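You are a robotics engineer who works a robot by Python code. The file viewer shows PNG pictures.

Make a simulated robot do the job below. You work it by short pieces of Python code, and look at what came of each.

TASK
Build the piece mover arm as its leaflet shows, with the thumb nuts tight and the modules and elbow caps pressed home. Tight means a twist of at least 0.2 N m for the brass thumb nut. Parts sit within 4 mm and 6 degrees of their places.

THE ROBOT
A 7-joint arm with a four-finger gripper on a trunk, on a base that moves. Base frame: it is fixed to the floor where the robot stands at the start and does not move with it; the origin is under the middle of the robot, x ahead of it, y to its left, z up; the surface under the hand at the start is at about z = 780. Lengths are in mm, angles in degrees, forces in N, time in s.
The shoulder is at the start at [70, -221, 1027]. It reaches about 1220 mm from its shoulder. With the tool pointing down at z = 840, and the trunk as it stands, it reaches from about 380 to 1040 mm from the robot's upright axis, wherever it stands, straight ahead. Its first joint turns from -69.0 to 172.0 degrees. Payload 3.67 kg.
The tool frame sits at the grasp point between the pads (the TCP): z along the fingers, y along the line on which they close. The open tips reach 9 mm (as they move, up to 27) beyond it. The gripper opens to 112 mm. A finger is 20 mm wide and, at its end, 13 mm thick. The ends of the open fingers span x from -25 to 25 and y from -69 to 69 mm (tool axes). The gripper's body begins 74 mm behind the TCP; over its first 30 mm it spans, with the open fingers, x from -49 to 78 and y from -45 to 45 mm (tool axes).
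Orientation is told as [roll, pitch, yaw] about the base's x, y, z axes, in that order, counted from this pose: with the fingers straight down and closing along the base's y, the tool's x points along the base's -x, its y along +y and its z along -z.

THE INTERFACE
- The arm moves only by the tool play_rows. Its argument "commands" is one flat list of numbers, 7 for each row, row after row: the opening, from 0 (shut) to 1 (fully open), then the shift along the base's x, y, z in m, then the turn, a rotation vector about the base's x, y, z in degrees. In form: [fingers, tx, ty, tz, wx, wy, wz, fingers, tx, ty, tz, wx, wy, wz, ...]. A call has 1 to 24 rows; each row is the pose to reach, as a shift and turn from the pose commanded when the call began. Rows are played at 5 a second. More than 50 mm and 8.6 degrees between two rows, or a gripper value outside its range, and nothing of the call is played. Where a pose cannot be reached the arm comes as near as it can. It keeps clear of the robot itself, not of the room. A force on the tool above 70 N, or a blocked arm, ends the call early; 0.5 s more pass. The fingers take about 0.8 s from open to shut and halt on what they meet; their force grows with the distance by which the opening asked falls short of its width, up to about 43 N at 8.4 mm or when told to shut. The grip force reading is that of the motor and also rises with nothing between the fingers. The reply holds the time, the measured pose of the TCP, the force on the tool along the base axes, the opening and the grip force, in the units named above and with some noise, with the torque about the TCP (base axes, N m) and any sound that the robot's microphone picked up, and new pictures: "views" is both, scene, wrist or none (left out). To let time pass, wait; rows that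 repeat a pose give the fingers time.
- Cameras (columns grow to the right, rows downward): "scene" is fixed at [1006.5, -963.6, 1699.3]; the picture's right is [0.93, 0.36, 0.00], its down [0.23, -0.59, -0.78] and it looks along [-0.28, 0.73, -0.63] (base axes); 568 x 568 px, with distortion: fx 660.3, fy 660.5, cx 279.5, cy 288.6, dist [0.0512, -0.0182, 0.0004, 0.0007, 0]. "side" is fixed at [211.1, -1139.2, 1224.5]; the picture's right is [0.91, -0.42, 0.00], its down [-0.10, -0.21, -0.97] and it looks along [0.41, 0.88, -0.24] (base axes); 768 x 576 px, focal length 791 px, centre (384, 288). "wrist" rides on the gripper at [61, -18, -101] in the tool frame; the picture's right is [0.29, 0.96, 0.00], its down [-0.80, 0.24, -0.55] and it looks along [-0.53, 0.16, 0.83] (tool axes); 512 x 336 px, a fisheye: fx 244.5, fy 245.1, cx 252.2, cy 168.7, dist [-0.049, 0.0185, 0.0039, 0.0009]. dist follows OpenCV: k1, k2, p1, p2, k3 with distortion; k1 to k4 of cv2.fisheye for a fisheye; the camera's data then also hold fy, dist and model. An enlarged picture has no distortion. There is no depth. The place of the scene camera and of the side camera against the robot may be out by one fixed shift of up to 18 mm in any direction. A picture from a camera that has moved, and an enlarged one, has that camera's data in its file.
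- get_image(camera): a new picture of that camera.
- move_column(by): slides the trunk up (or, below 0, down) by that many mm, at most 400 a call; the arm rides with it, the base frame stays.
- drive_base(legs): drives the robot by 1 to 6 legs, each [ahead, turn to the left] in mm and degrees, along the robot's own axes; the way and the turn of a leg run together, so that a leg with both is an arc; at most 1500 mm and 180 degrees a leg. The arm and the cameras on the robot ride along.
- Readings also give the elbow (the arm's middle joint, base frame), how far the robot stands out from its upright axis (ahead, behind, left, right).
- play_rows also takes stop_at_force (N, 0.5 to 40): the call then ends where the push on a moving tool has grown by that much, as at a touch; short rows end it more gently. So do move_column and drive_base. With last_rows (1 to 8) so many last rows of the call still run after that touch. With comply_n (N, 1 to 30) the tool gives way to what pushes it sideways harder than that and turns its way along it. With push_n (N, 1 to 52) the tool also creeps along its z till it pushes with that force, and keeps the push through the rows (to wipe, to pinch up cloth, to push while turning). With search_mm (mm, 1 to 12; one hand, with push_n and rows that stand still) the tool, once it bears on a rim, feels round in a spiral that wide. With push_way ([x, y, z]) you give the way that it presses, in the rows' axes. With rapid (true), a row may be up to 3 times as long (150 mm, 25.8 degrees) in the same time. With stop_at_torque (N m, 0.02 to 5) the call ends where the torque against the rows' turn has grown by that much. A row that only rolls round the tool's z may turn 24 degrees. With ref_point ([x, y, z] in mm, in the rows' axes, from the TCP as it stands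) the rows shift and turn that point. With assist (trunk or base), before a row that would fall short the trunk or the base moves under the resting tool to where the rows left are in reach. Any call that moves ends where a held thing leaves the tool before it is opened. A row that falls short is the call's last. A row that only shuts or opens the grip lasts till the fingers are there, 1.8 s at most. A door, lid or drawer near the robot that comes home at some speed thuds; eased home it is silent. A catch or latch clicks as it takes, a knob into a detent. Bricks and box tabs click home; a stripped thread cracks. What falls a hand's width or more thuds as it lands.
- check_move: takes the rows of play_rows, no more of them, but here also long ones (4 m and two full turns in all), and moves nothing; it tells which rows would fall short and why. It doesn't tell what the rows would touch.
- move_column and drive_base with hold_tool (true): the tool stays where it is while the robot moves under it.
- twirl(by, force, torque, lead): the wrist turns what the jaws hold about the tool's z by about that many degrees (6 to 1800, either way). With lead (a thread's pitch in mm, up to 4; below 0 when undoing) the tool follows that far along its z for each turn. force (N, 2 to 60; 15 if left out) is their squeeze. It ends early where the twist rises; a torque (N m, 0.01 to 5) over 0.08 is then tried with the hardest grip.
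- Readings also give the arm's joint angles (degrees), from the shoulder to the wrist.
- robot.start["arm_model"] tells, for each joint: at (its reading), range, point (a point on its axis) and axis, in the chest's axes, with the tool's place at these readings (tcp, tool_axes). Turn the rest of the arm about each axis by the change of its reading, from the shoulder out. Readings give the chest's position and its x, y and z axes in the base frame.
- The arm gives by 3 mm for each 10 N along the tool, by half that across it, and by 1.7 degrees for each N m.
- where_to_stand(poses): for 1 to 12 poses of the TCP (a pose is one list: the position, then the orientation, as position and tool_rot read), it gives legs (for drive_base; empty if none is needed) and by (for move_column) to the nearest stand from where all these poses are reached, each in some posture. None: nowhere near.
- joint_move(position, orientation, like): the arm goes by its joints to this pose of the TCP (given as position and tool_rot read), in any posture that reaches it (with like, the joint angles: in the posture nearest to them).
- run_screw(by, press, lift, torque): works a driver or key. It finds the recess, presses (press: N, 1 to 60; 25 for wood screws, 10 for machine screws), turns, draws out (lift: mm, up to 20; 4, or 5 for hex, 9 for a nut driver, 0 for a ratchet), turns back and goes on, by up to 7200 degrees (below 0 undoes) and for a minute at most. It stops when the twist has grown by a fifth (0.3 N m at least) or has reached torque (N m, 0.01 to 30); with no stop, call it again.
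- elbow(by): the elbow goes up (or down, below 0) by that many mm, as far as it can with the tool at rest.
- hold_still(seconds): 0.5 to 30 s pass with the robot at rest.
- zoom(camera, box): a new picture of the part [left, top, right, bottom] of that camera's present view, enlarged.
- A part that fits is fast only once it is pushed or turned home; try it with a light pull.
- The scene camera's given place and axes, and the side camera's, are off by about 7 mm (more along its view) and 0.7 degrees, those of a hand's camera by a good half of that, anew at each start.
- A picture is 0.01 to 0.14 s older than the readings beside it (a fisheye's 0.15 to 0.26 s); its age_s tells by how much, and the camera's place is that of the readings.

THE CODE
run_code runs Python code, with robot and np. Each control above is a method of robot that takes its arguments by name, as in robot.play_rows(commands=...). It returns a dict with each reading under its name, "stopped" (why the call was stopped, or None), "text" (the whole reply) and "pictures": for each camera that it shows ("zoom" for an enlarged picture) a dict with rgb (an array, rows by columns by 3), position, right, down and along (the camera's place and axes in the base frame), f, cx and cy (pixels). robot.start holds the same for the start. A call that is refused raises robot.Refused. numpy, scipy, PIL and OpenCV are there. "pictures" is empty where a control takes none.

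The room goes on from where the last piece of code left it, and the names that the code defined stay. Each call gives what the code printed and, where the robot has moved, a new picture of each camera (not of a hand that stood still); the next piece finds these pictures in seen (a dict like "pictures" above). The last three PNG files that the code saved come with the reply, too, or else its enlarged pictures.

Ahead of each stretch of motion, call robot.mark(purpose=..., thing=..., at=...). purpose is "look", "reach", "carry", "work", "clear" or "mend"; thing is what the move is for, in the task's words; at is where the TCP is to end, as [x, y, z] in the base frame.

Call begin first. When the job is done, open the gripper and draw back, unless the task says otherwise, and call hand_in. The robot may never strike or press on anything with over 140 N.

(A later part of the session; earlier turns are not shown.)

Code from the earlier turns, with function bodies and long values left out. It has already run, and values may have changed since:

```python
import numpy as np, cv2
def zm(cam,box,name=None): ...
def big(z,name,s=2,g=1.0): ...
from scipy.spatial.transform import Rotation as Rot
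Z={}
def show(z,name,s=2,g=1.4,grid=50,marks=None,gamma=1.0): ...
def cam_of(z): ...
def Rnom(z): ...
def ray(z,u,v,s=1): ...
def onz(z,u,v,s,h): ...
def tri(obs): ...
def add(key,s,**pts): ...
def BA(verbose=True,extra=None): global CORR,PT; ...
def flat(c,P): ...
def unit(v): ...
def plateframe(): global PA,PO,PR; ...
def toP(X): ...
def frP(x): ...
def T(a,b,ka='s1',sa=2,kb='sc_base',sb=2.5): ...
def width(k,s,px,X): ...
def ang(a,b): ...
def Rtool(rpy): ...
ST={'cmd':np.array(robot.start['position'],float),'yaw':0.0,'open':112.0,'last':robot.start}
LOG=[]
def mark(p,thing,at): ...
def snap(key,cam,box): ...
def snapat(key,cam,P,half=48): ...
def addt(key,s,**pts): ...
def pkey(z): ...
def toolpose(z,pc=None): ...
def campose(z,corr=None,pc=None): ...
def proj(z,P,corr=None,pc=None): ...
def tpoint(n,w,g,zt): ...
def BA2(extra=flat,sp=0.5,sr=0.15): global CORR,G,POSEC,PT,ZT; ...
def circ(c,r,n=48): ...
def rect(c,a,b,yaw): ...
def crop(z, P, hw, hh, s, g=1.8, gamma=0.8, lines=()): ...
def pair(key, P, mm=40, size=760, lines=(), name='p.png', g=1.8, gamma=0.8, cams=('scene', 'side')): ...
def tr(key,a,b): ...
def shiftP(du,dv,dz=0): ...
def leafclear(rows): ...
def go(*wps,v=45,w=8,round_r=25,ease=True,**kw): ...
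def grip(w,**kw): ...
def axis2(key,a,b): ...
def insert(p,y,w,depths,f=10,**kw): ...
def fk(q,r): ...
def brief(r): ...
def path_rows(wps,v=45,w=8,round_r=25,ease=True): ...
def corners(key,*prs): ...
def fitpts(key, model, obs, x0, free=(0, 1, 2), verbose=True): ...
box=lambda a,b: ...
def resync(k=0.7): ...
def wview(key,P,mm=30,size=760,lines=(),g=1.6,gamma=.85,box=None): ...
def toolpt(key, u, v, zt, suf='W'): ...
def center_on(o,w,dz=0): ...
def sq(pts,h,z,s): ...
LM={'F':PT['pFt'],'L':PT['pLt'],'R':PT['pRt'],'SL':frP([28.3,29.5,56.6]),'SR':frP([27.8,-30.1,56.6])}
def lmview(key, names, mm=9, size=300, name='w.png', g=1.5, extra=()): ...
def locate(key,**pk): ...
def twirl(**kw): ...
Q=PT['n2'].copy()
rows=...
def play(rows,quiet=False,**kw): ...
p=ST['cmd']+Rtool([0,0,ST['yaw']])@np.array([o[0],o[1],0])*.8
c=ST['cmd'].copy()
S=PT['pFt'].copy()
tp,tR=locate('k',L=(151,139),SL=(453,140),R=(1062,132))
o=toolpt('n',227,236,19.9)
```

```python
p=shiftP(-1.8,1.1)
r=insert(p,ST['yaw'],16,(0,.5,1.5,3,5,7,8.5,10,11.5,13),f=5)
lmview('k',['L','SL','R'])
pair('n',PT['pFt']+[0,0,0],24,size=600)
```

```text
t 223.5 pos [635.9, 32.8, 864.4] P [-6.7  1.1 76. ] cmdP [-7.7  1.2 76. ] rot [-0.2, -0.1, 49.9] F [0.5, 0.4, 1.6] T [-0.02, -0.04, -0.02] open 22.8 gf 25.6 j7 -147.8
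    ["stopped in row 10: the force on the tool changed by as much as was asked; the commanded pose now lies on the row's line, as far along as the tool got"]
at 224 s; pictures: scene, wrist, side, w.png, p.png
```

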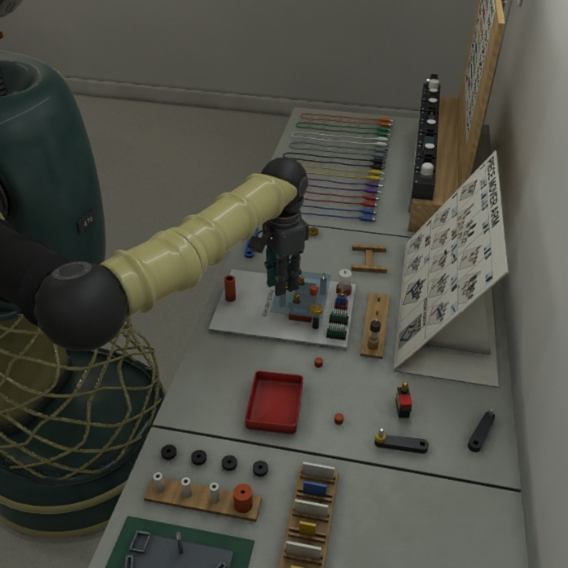

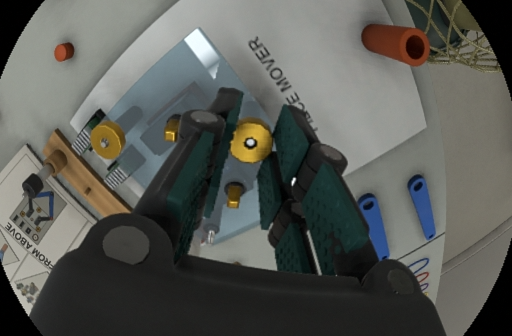

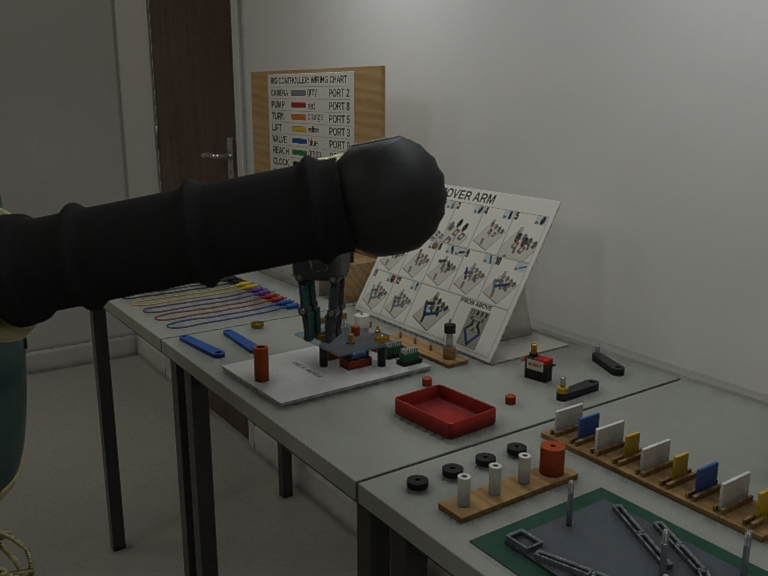

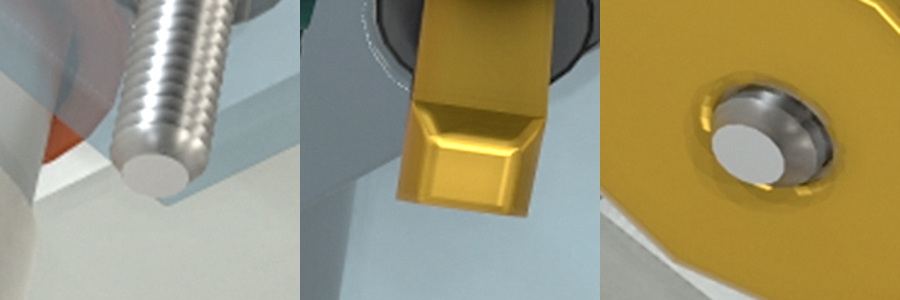

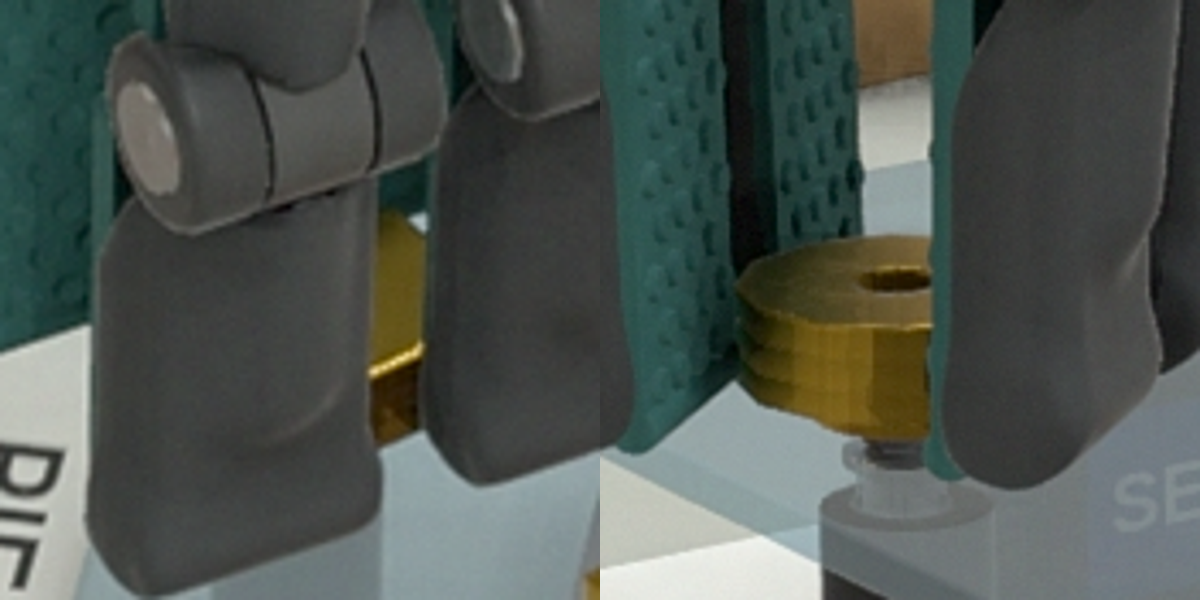

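```python
def turn_rows(y1,w,step=23,dz=0):
    y0=ST['yaw']; D=y1-y0; L=abs(D)/step
    head=[.5]; tail=[.5]; n=max(0,int(np.ceil(L-1-1e-6))); sp=np.array(head+[1.]*n+tail); f=np.cumsum(sp)/sp.sum()
    return [[*(ST['cmd']+[0,0,dz*t]),y0+D*t,w] for t in f]
mark('work','thumb nut',[*PT['pFt'][:2],860])
ST['cmd']=ST['cmd']+[0,0,-.4]
p=shiftP(.5,-.1,-.5); play([[*p,ST['yaw'],18.5]],quiet=True)
try:
    r=play(turn_rows(-250,18.5,dz=-.83),stop_at_torque=.15)
except robot.Refused as e:
    print('refused',e); r=play(turn_rows(-250,18.5),stop_at_torque=.15)
print(r['joint angles'],r['elbow'])
wview('n',ST['cmd']-[0,0,20],18,size=500).save('a.png')
pair('n',PT['pFt']+[0,0,0],24,size=600)
```

```text
t 227.6 pos [637.2, 33.0, 862.9] P [-5.4  1.1 74.5] cmdP [-7.2  1.1 74.3] rot [-0.1, -0.2, 109.9] F [0.3, 0.8, 2.4] T [0.08, -0.04, 0.02] open 22.8 gf 17.8 j7 144.5
[125.2, 20.6, 56.2, 111.6, 116.5, 62.0, 144.5] [487.4, -373.7, 1291.9]
at 228 s; pictures: scene, wrist, side, a.png, p.png
```

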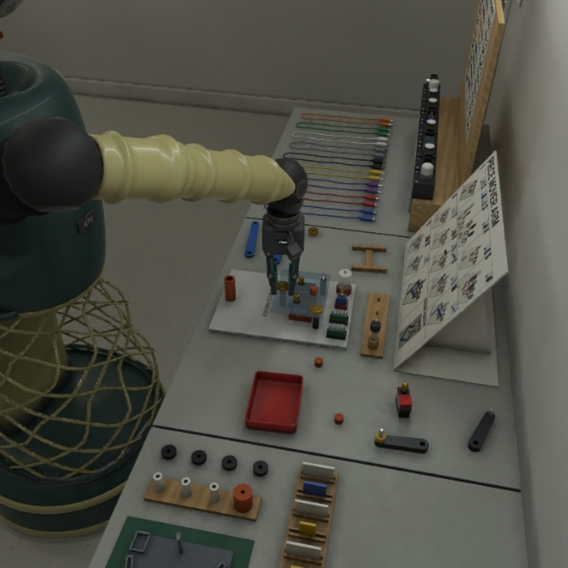

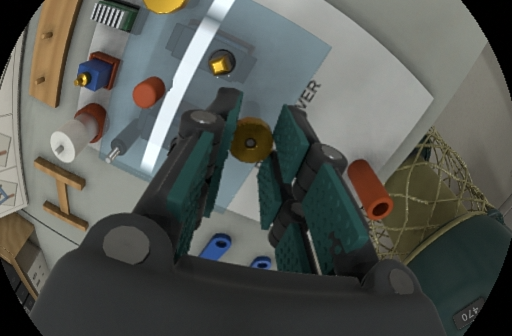

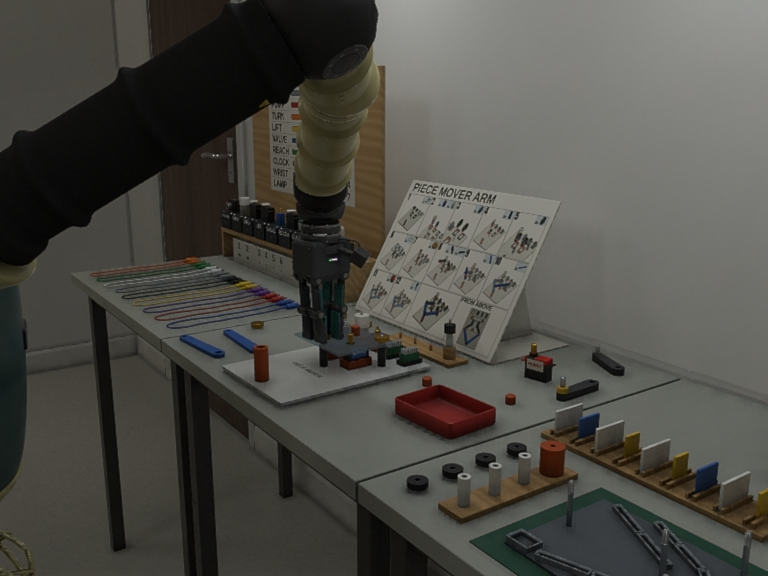

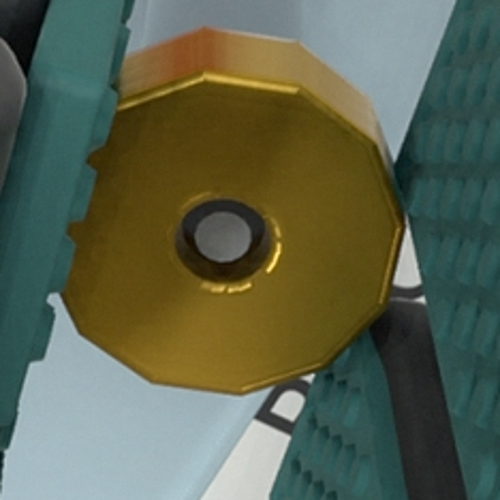

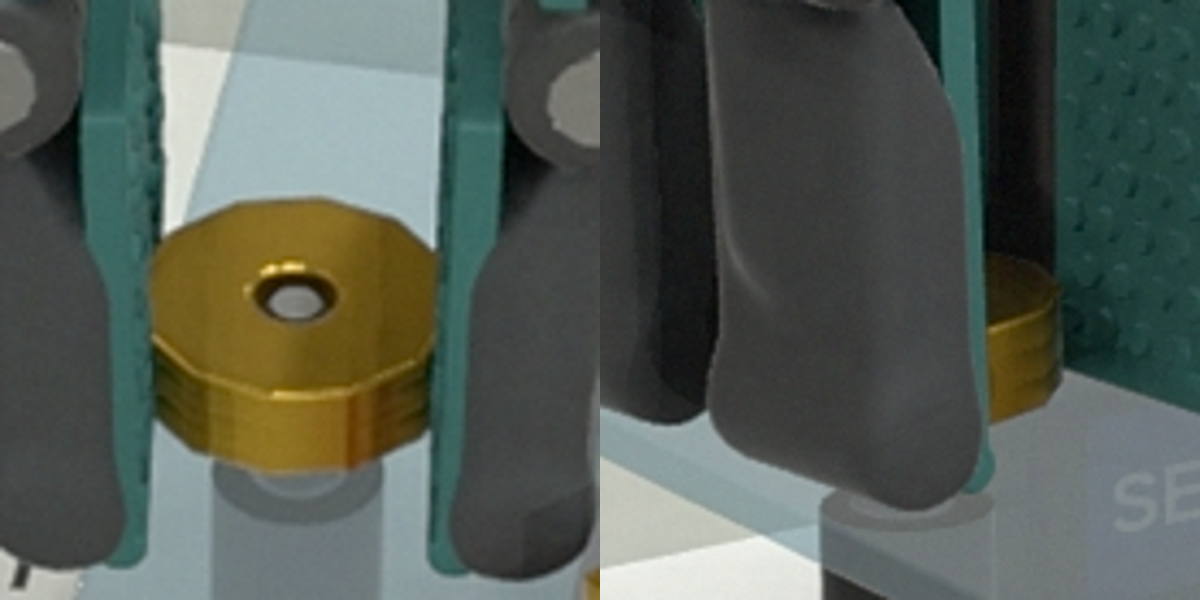

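```python
tot=300
ST['cmd']=ST['cmd']
def regrip(y0,wopen,wgrip,step=23,stopf=None):
    rows=[[*ST['cmd'],ST['yaw'],wopen]]+turn_rows(y0,wopen,step)+[[*ST['cmd'],y0,wgrip]]
    return play(rows,quiet=True)
for i in range(3):
    r=regrip(50,31,18.5); print('grip',r['opening'],r['gripper_force'],r['contact_force'],r['wrist_torque'],r['stopped'])
    if r['stopped']: break
    y0=ST['yaw']; r=play(turn_rows(-250,18.5,dz=-.83),stop_at_torque=.15); tot+=y0-ST['yaw']; print(tot)
    if r['stopped']: break
pair('n',PT['pFt']+[0,0,-3],24,size=600)
```

```text
grip 23.3 19.7 [0.8, 0.2, 1.8] [0.02, -0.04, -0.04] None
t 235.4 pos [635.9, 33.7, 862.8] P [-6.6  2.  74.4] cmdP [-7.2  1.1 73.4] rot [-0.2, -0.2, 109.7] F [2.4, 2.8, 4.5] T [-0.05, -0.04, 0.03] open 23.3 gf 18.9 j7 145.0
600.0
grip 23.6 20.6 [1.4, -1.9, 0.3] [-0.02, 0.02, 0.01] None
t 243.8 pos [637.5, 31.6, 861.9] P [-5.4 -0.4 73.5] cmdP [-7.2  1.1 72.6] rot [-0.3, -0.1, 109.7] F [2.6, -1.1, 1.3] T [-0.12, -0.03, 0.03] open 23.6 gf 20.9 j7 145.2
900.0
grip 23.2 17.2 [-1.2, 1.6, 0.6] [0.01, -0.01, 0.0] None
t 252.2 pos [636.4, 32.5, 859.9] P [-6.3  0.7 71.5] cmdP [-7.2  1.1 71.8] rot [-0.3, -0.2, 109.9] F [0.0, -1.6, 0.7] T [0.04, -0.05, -0.01] open 23.1 gf 16.1 j7 145.4
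1200.0
at 252 s; pictures: scene, wrist, side, p.png
```

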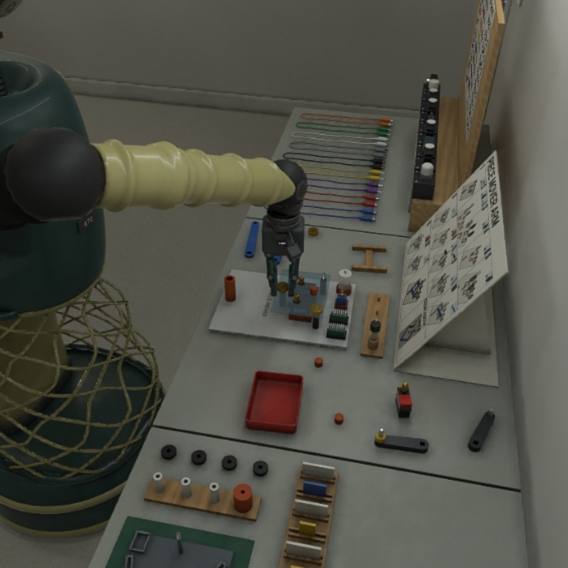

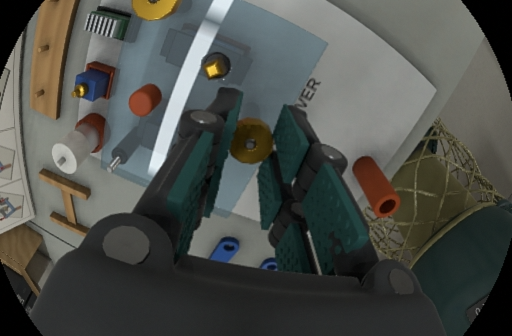

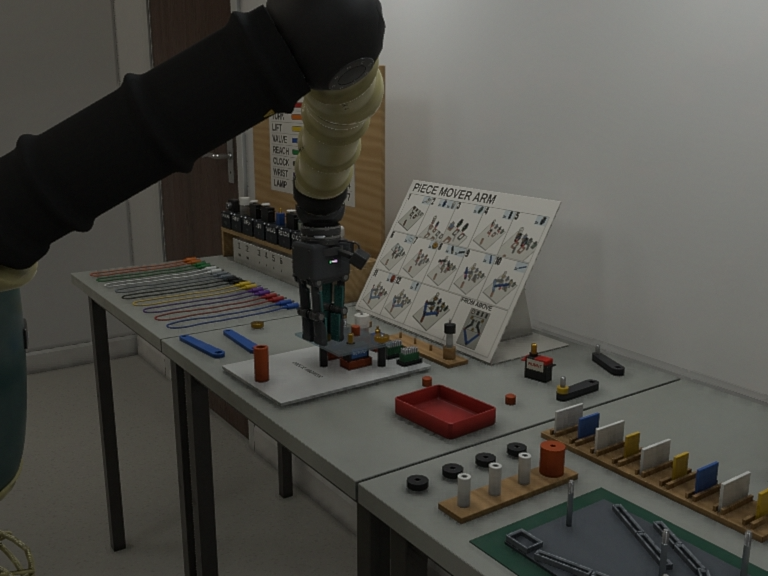

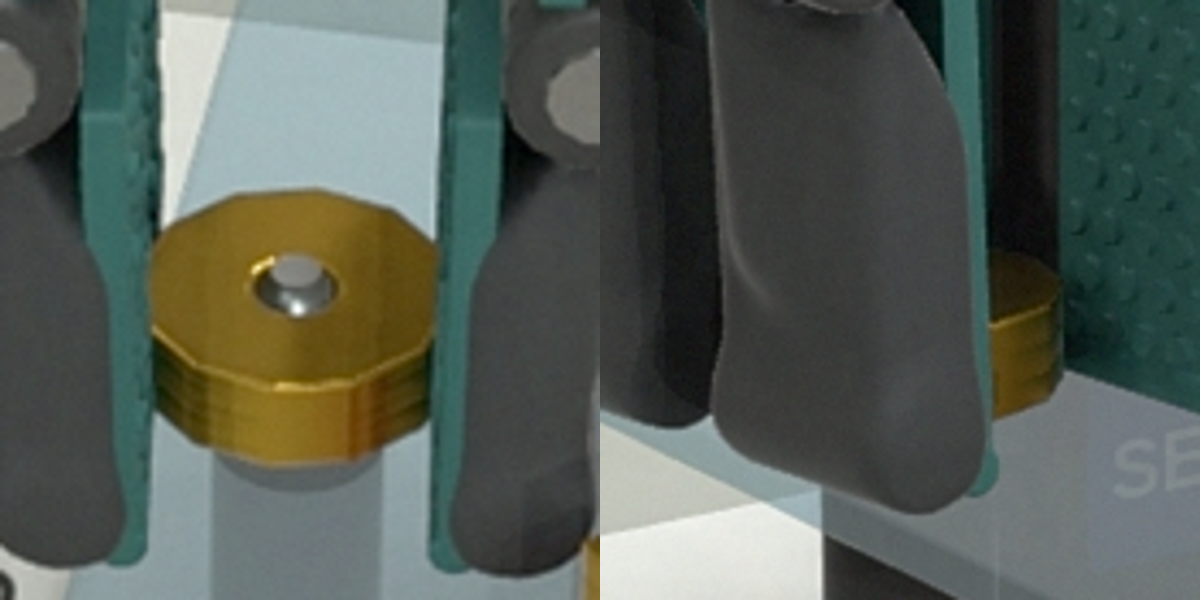

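```python
r=regrip(50,31,18.5)
y0=ST['yaw']; r=play(turn_rows(-250,18.5,step=13.5,dz=-.7),stop_at_torque=.12); tot+=y0-ST['yaw']; print(tot,ST['yaw'])
```

```text
t 262.6 pos [636.0, 32.6, 861.6] P [-6.7  0.9 73.2] cmdP [-6.7  0.9 73.2] rot [-0.3, 0.1, 165.8] F [0.2, 1.2, 1.0] T [0.03, 0.01, -0.08] open 23.8 gf 19.2 j7 92.3
    ['stopped in row 20: the torque grew by the amount asked; the commanded pose is now the measured one']
1444.2 -194.19999999999996
at 263 s; pictures: scene, wrist, side
```

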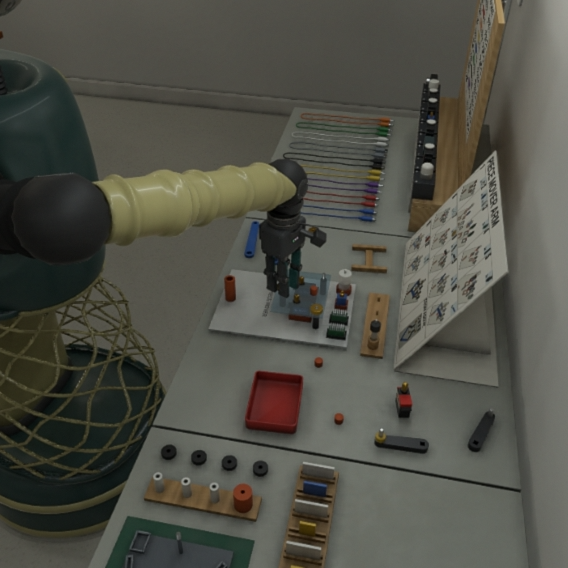

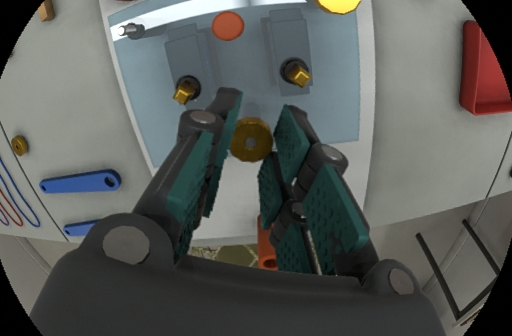

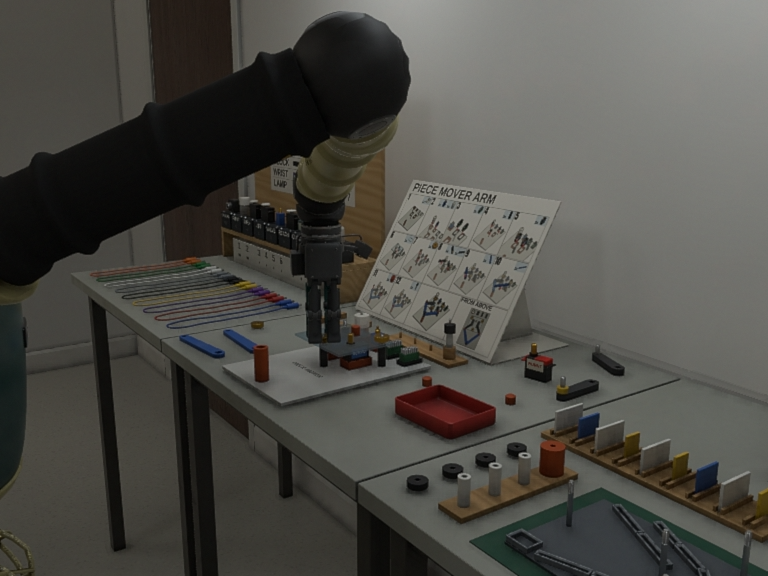

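```python
r=grip(0)
t0=r['wrist_torque'][2]; y0=ST['yaw']
r=play([[*ST['cmd'],y0-2*k,0] for k in range(1,25)],stop_at_torque=max(.25,.31-t0)); print(y0-ST['yaw'])
```

```text
t 263.1 pos [636.0, 32.6, 861.6] P [-6.7  0.9 73.2] cmdP [-6.7  0.9 73.2] rot [-0.3, 0.1, 165.8] F [-1.2, 1.2, 1.2] T [0.01, 0.03, -0.06] open 23.1 gf 40.6 j7 92.3
    ['mean force: [-0.39, 1.06, 0.56]']
t 268.2 pos [635.9, 32.3, 861.5] P [-6.8  0.6 73.1] cmdP [-6.7  0.9 73.2] rot [-0.1, 0.1, 118.6] F [-0.7, 1.9, -0.1] T [-0.04, 0.0, 0.25] open 23.1 gf 41.4 j7 137.5
48.0
at 268 s; pictures: scene, wrist, side
```

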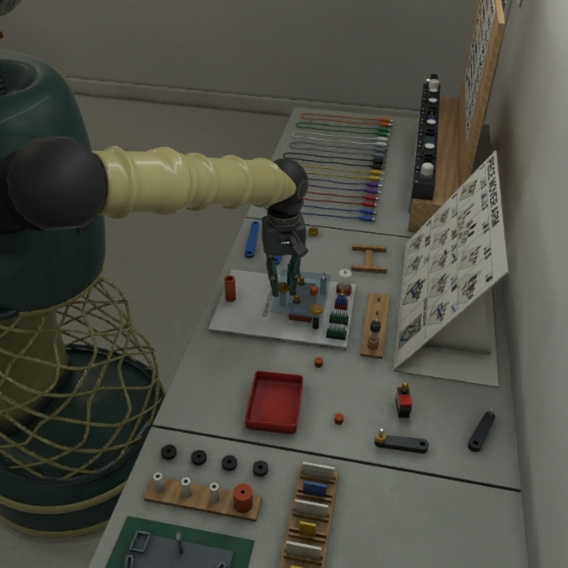

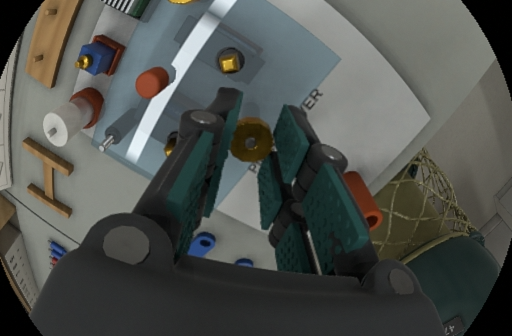

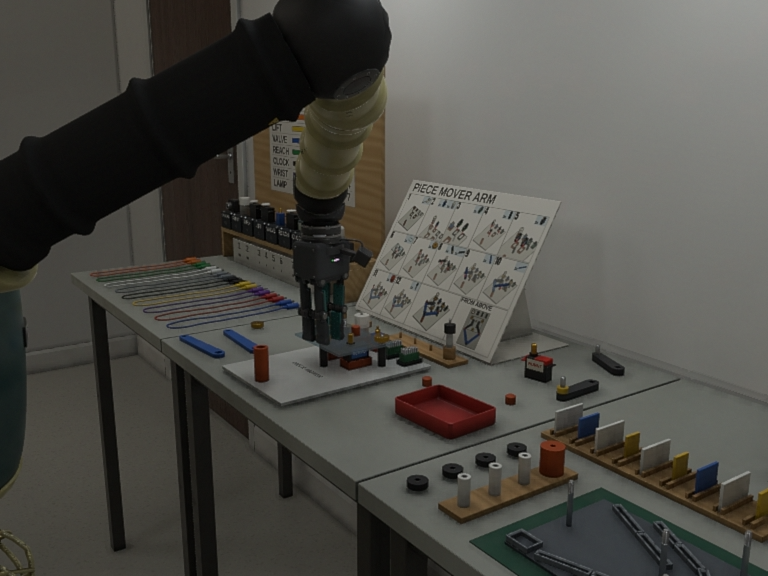

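```python
def platecheck(cam='scene'):
    out=[]
    for n,k in (('c00','sc_servo'),('c01','sc_l'),('c10','sc_base'),('tube','sc_l')):
        z=snapat('pc','scene',PT[n]); z0=Z[k]
        def patch(z): 
            uv=proj(z,PT[n]); s=z['f']/3950; M=np.array([[s,0,uv[0]-30*s],[0,s,uv[1]-30*s]])
            return cv2.warpAffine(cv2.cvtColor(z['rgb'],cv2.COLOR_RGB2GRAY).astype(np.float32),M,(60,60),flags=cv2.WARP_INVERSE_MAP|cv2.INTER_LINEAR)
        a,b=patch(z0),patch(z); m=cv2.matchTemplate(b,a[12:-12,12:-12],cv2.TM_CCOEFF_NORMED); _,v,_,loc=cv2.minMaxLoc(m)
        out.append((n,loc[0]-12,loc[1]-12,round(v,2)))
    print('shift in px (0.35 mm):',out)
platecheck()
wview('n',ST['cmd']-[0,0,20],18,size=500).save('a.png')
pair('n',PT['pFt']+[0,0,-3],24,size=600)
```

```text
shift in px (0.35 mm): [('c00', -1, 0, 0.99), ('c01', 0, 0, 0.99), ('c10', -1, 1, 0.99), ('tube', -1, 0, 0.99)]
at 268 s; pictures: a.png, p.png
```

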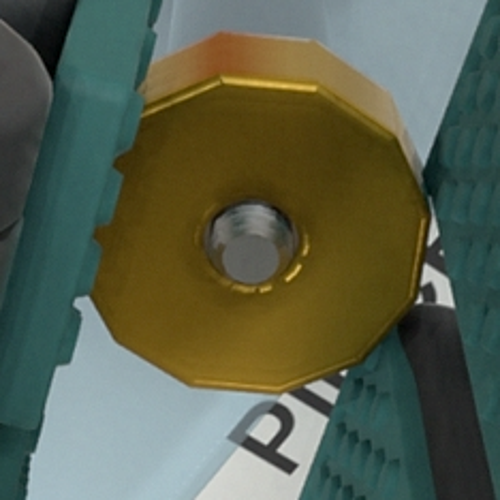

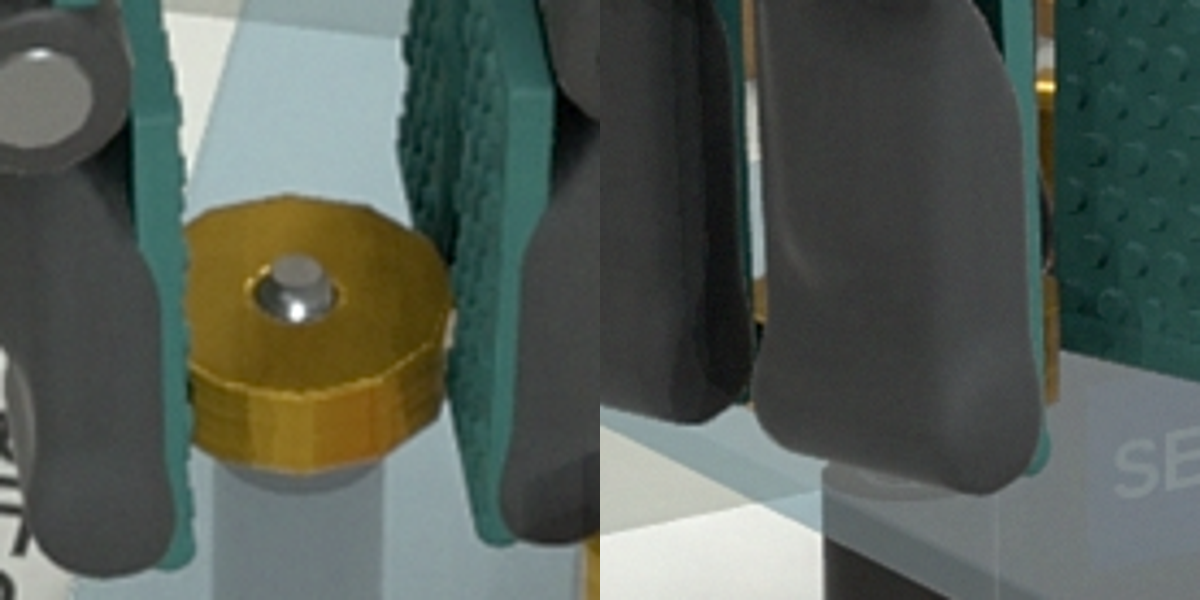

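```python
y0=ST['yaw']
r=play([[*ST['cmd'],y0-2*k,0] for k in range(1,8)],stop_at_torque=.12); print(y0-ST['yaw'])
```

```text
t 269.9 pos [635.8, 32.1, 861.5] P [-7.   0.5 73.1] cmdP [-6.7  0.9 73.2] rot [-0.1, 0.1, 104.6] F [0.3, -2.4, -1.2] T [0.01, -0.04, 0.24] open 23.1 gf 40.7 j7 150.8
13.999999999999972
at 270 s; pictures: scene, wrist, side
```

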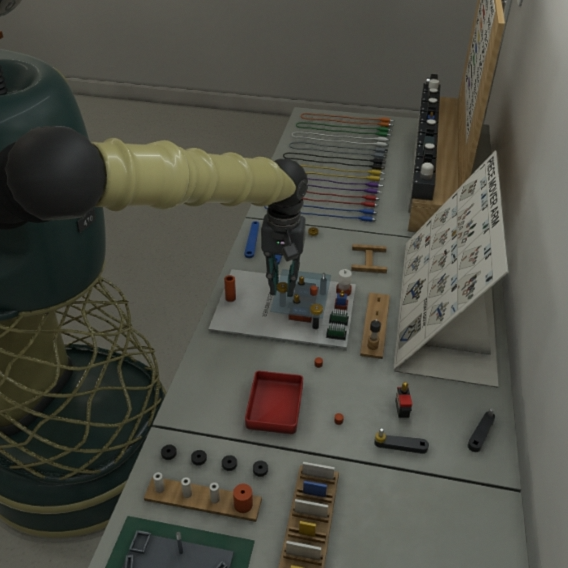

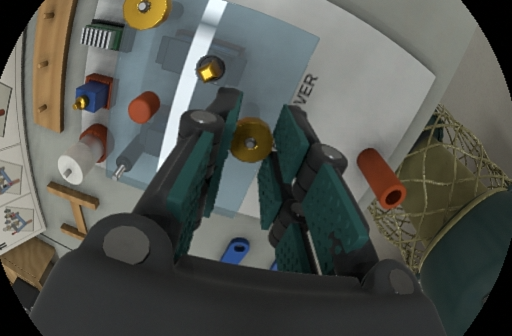

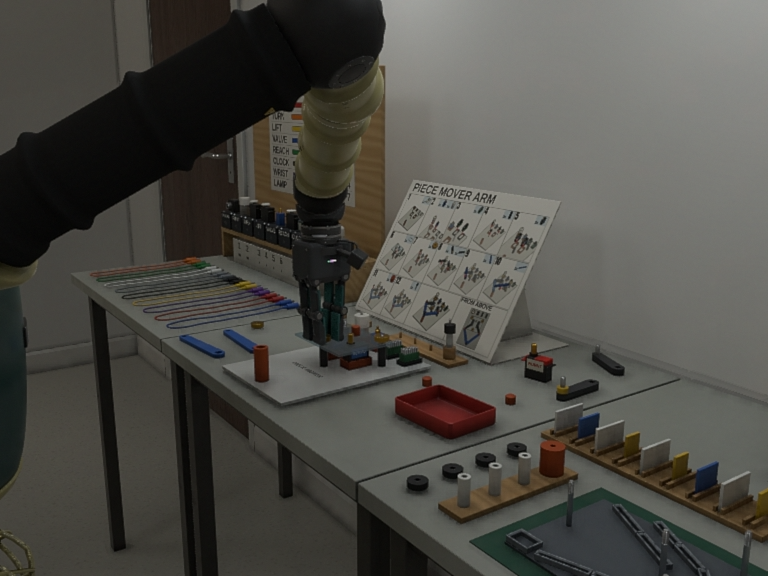

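```python
platecheck()
wview('n',ST['cmd']-[0,0,20],18,size=500).save('a.png')
pair('n',PT['pFt']+[0,0,-3],24,size=600)
ts=[]
for i in range(3):
    r=robot.hold_still(seconds=.5); ts.append(r['wrist_torque'][2])
print(ts, r['text'])
```

```text
shift in px (0.35 mm): [('c00', -2, 0, 0.99), ('c01', 0, 0, 0.99), ('c10', -2, 2, 0.99), ('tube', -1, 0, 0.99)]
[0.1, 0.1, 0.07] t: 271.4
position: [635.7, 32.1, 861.5]
tool_rot: [-0.3, 0.1, 104.2]
contact_force: [0.6, -2.3, 1.0]
mean force: [0.35, -2.69, 0.05]
wrist_torque: [0.0, -0.09, 0.07]
opening: 23.1
gripper_force: 41.2
joint angles: [123.7, 21.1, 57.4, 111.7, 114.8, 63.2, 151.2]
elbow: [494.4, -379.8, 1286.2]
trunk travel left (down, up): [-474.0, 366.0]
robot x, y, heading: [1.2, -3.2, -0.0]
stands out: [692.0, 280.0, 300.0, 468.0]
chest position: [0.3, -0.4, 1025.5]
chest axes: [[1.0, 0.0, -0.0003], [0.0, 1.0, 0.0005], [0.0003, -0.0005, 1.0]]
at 271 s; pictures: scene, wrist, side, a.png, p.png
```

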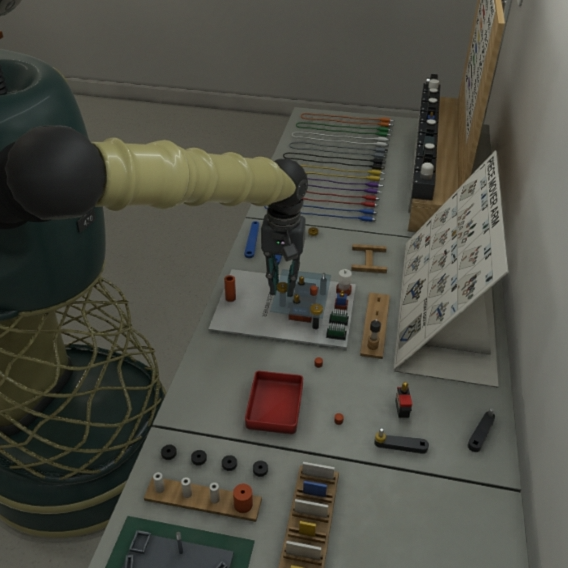

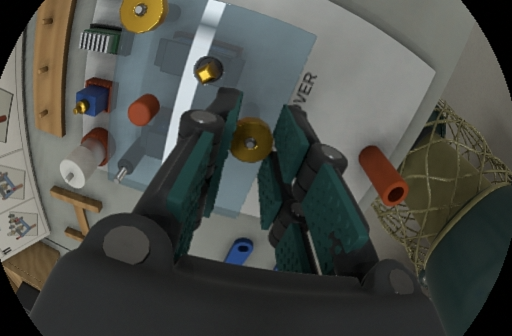

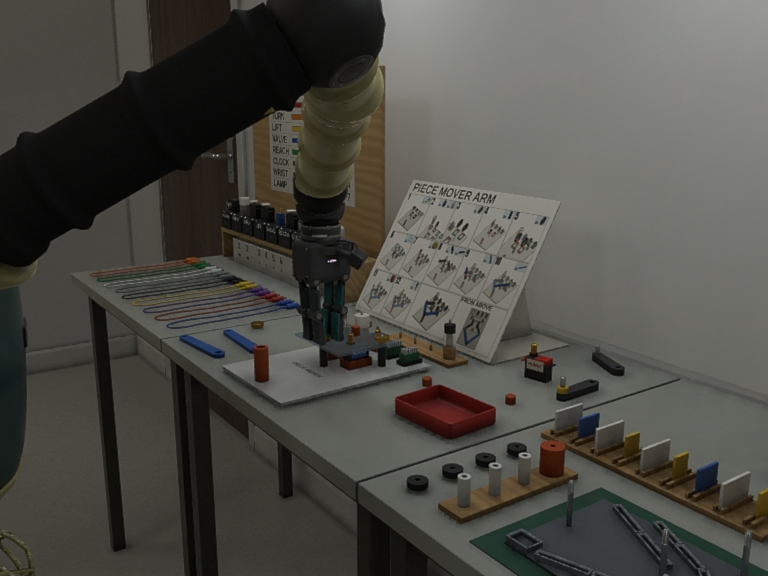

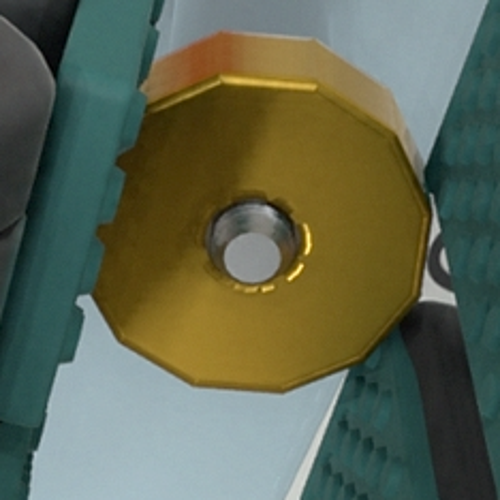

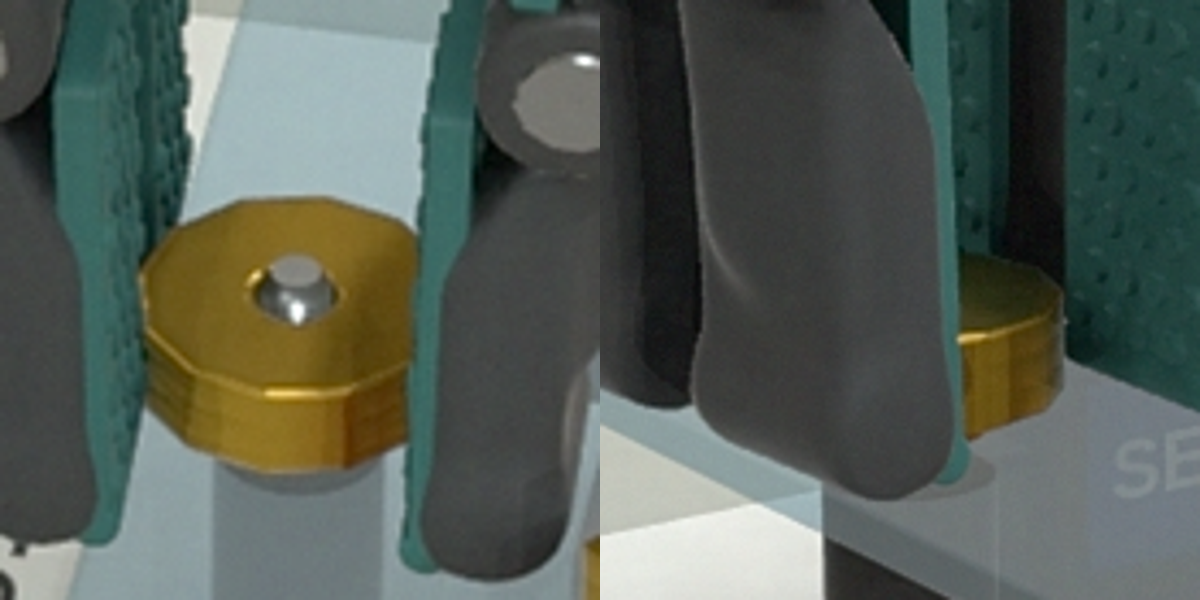

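```python
ST['last']=r
ST['cmd']=ST['cmd']+[0,0,0]; ST['tilt']=np.array([-.2,.1])
c=ST['cmd'].copy(); Q=PT['n1']+[-1,1.5,0]
mark('clear','thumb nut',[c[0],c[1],895])
ST['tilt']=np.zeros(2); play([[*c,ST['yaw'],31]],quiet=True); ST['tilt']=np.array([-.2,.1])
mark('reach','thumb nut',[Q[0],Q[1],810])
r=go((c[0],c[1],897,ST['yaw'],32),(Q[0],Q[1],885,-195,38),(Q[0],Q[1],813,-190,38),round_r=15,ease=2)
wview('s',Q,24,size=600).save('w.png')
pair('d',frP([60,20,42]),80,size=700,name='a.png')
```

```text
t 275.7 pos [604.8, 319.6, 812.6] P [ 19.3 288.4  24.2] cmdP [ 18.8 287.1  24.6] rot [0.0, 0.2, 170.3] F [0.6, -0.1, -0.1] T [0.02, -0.01, -0.02] open 37.6 gf 0.0 j7 98.1
at 276 s; pictures: scene, wrist, side, w.png, a.png
```

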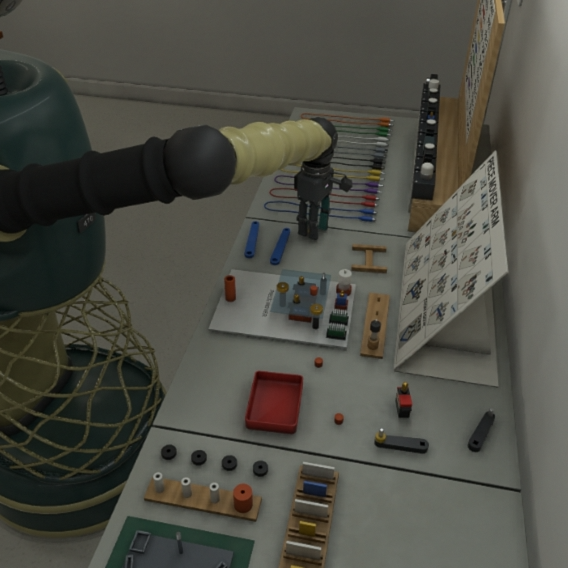

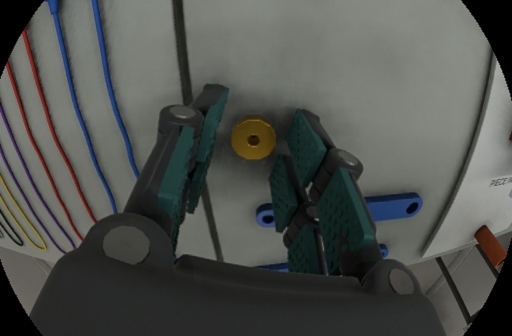

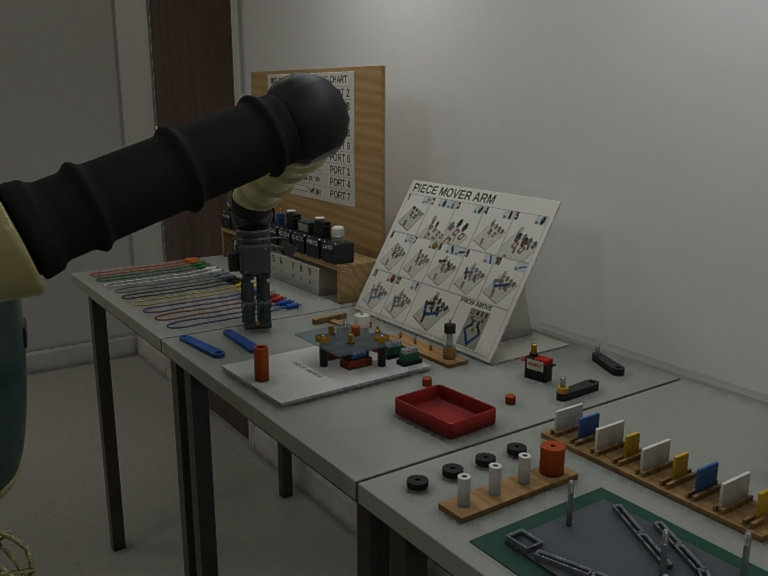

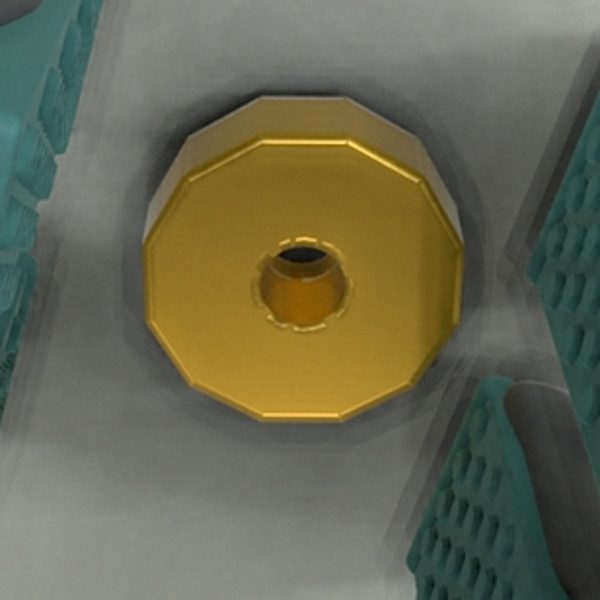

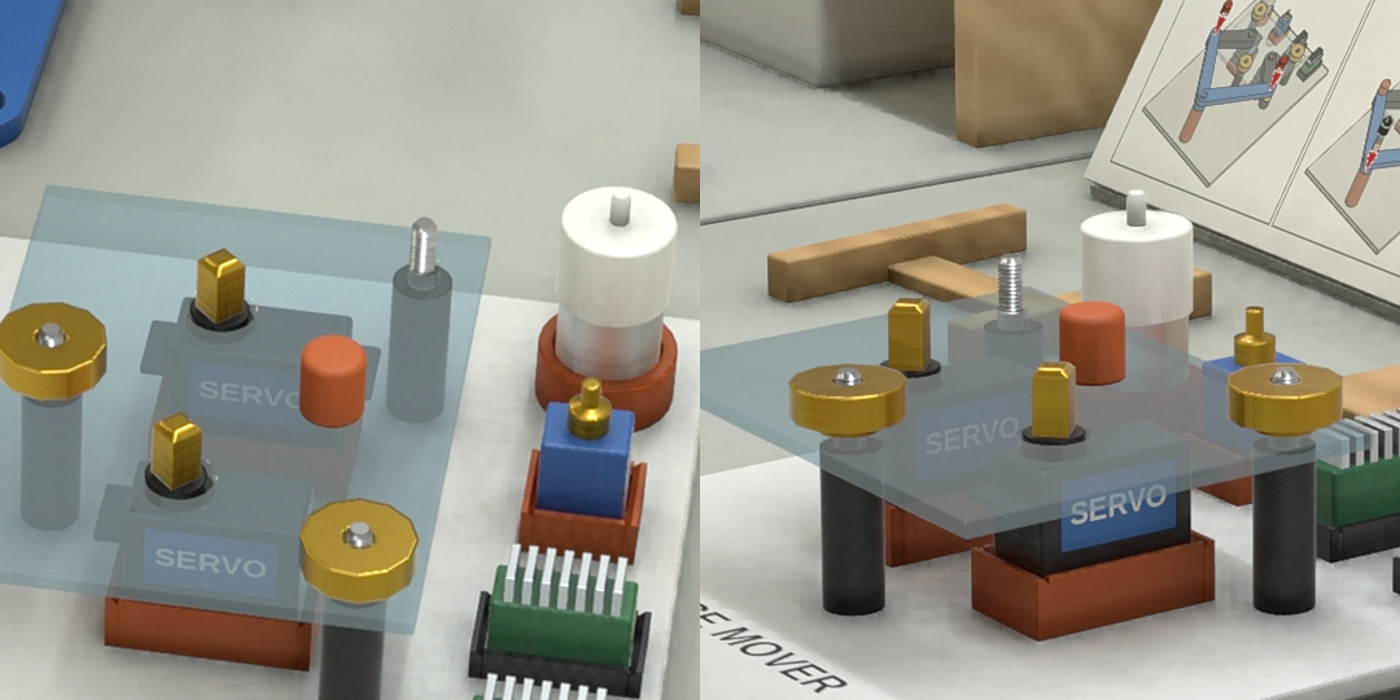

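```python
X=corners('d',((424,225),(1010,258)),((619,222),(1136,226)),((51,329),(848,371)),((360,527),(1285,370)),((221,260),(908,302)),((176,424),(1054,366)))
print('pump dia',width('dL',1,115,frP(X[1])),width('dR',1,111,frP(X[1])),'dist',np.hypot(*(X[1]-X[0])[:2]),'bearing',np.degrees(np.arctan2(*(X[1]-X[0])[1::-1]))+PA)
o=toolpt('s',302,286,812.6-790.3); print(o)
p=ST['cmd']+Rtool([0,0,ST['yaw']])@np.array([o[0],o[1],0])*.8; p[2]-=2.5
play([[*(p*.6+ST['cmd']*.4),ST['yaw'],35],[*p,ST['yaw'],32]],quiet=True)
grip(15)
c=ST['cmd'].copy(); S=PT['pLt'].copy()
mark('carry','thumb nut',[S[0],S[1],865])
r=go((c[0],c[1],892,-185,15),(S[0],S[1],897,-130,15),(S[0],S[1],877,-128,15),round_r=18,ease=2)
lmview('k',['F','SL','SR','R'])
wview('n',ST['cmd']-[0,0,20],18,size=500).save('a.png')
pair('n',PT['pLt']+[0,0,6],24,size=600)
```

```text
[71.88 54.43 53.54] 0.18
[116.    67.06  51.1 ] 0.04
[-6.04 -0.1  54.  ] 0.12
[ 71.82 -55.02  53.97] 0.38
[28.14 29.26 56.45] 0.42
[ 27.4  -31.08  56.79] 0.04
pump dia 26.68774015988516 26.546306966366526 dist 45.88984994148507 bearing 27.347607804415066
[ 0.97331187  1.20946176 22.3       ]
t 277.8 pos [606.4, 317.1, 811.0] P [ 20.4 285.7  22.6] cmdP [ 19.2 285.9  22.1] rot [0.0, 0.2, 170.3] F [0.2, 0.6, 0.4] T [0.03, -0.01, 0.01] open 23.5 gf 34.2 j7 97.9
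    ['mean force: [0.02, 0.1, -0.04]']
t 280.9 pos [702.7, 100.4, 876.7] P [72.1 54.2 88.3] cmdP [71.9 55.1 88.6] rot [0.1, -0.1, -127.9] F [0.5, -0.7, -0.5] T [0.02, 0.03, 0.01] open 22.7 gf 33.5 j7 23.6
at 281 s; pictures: scene, wrist, side, w.png, a.png, p.png
```

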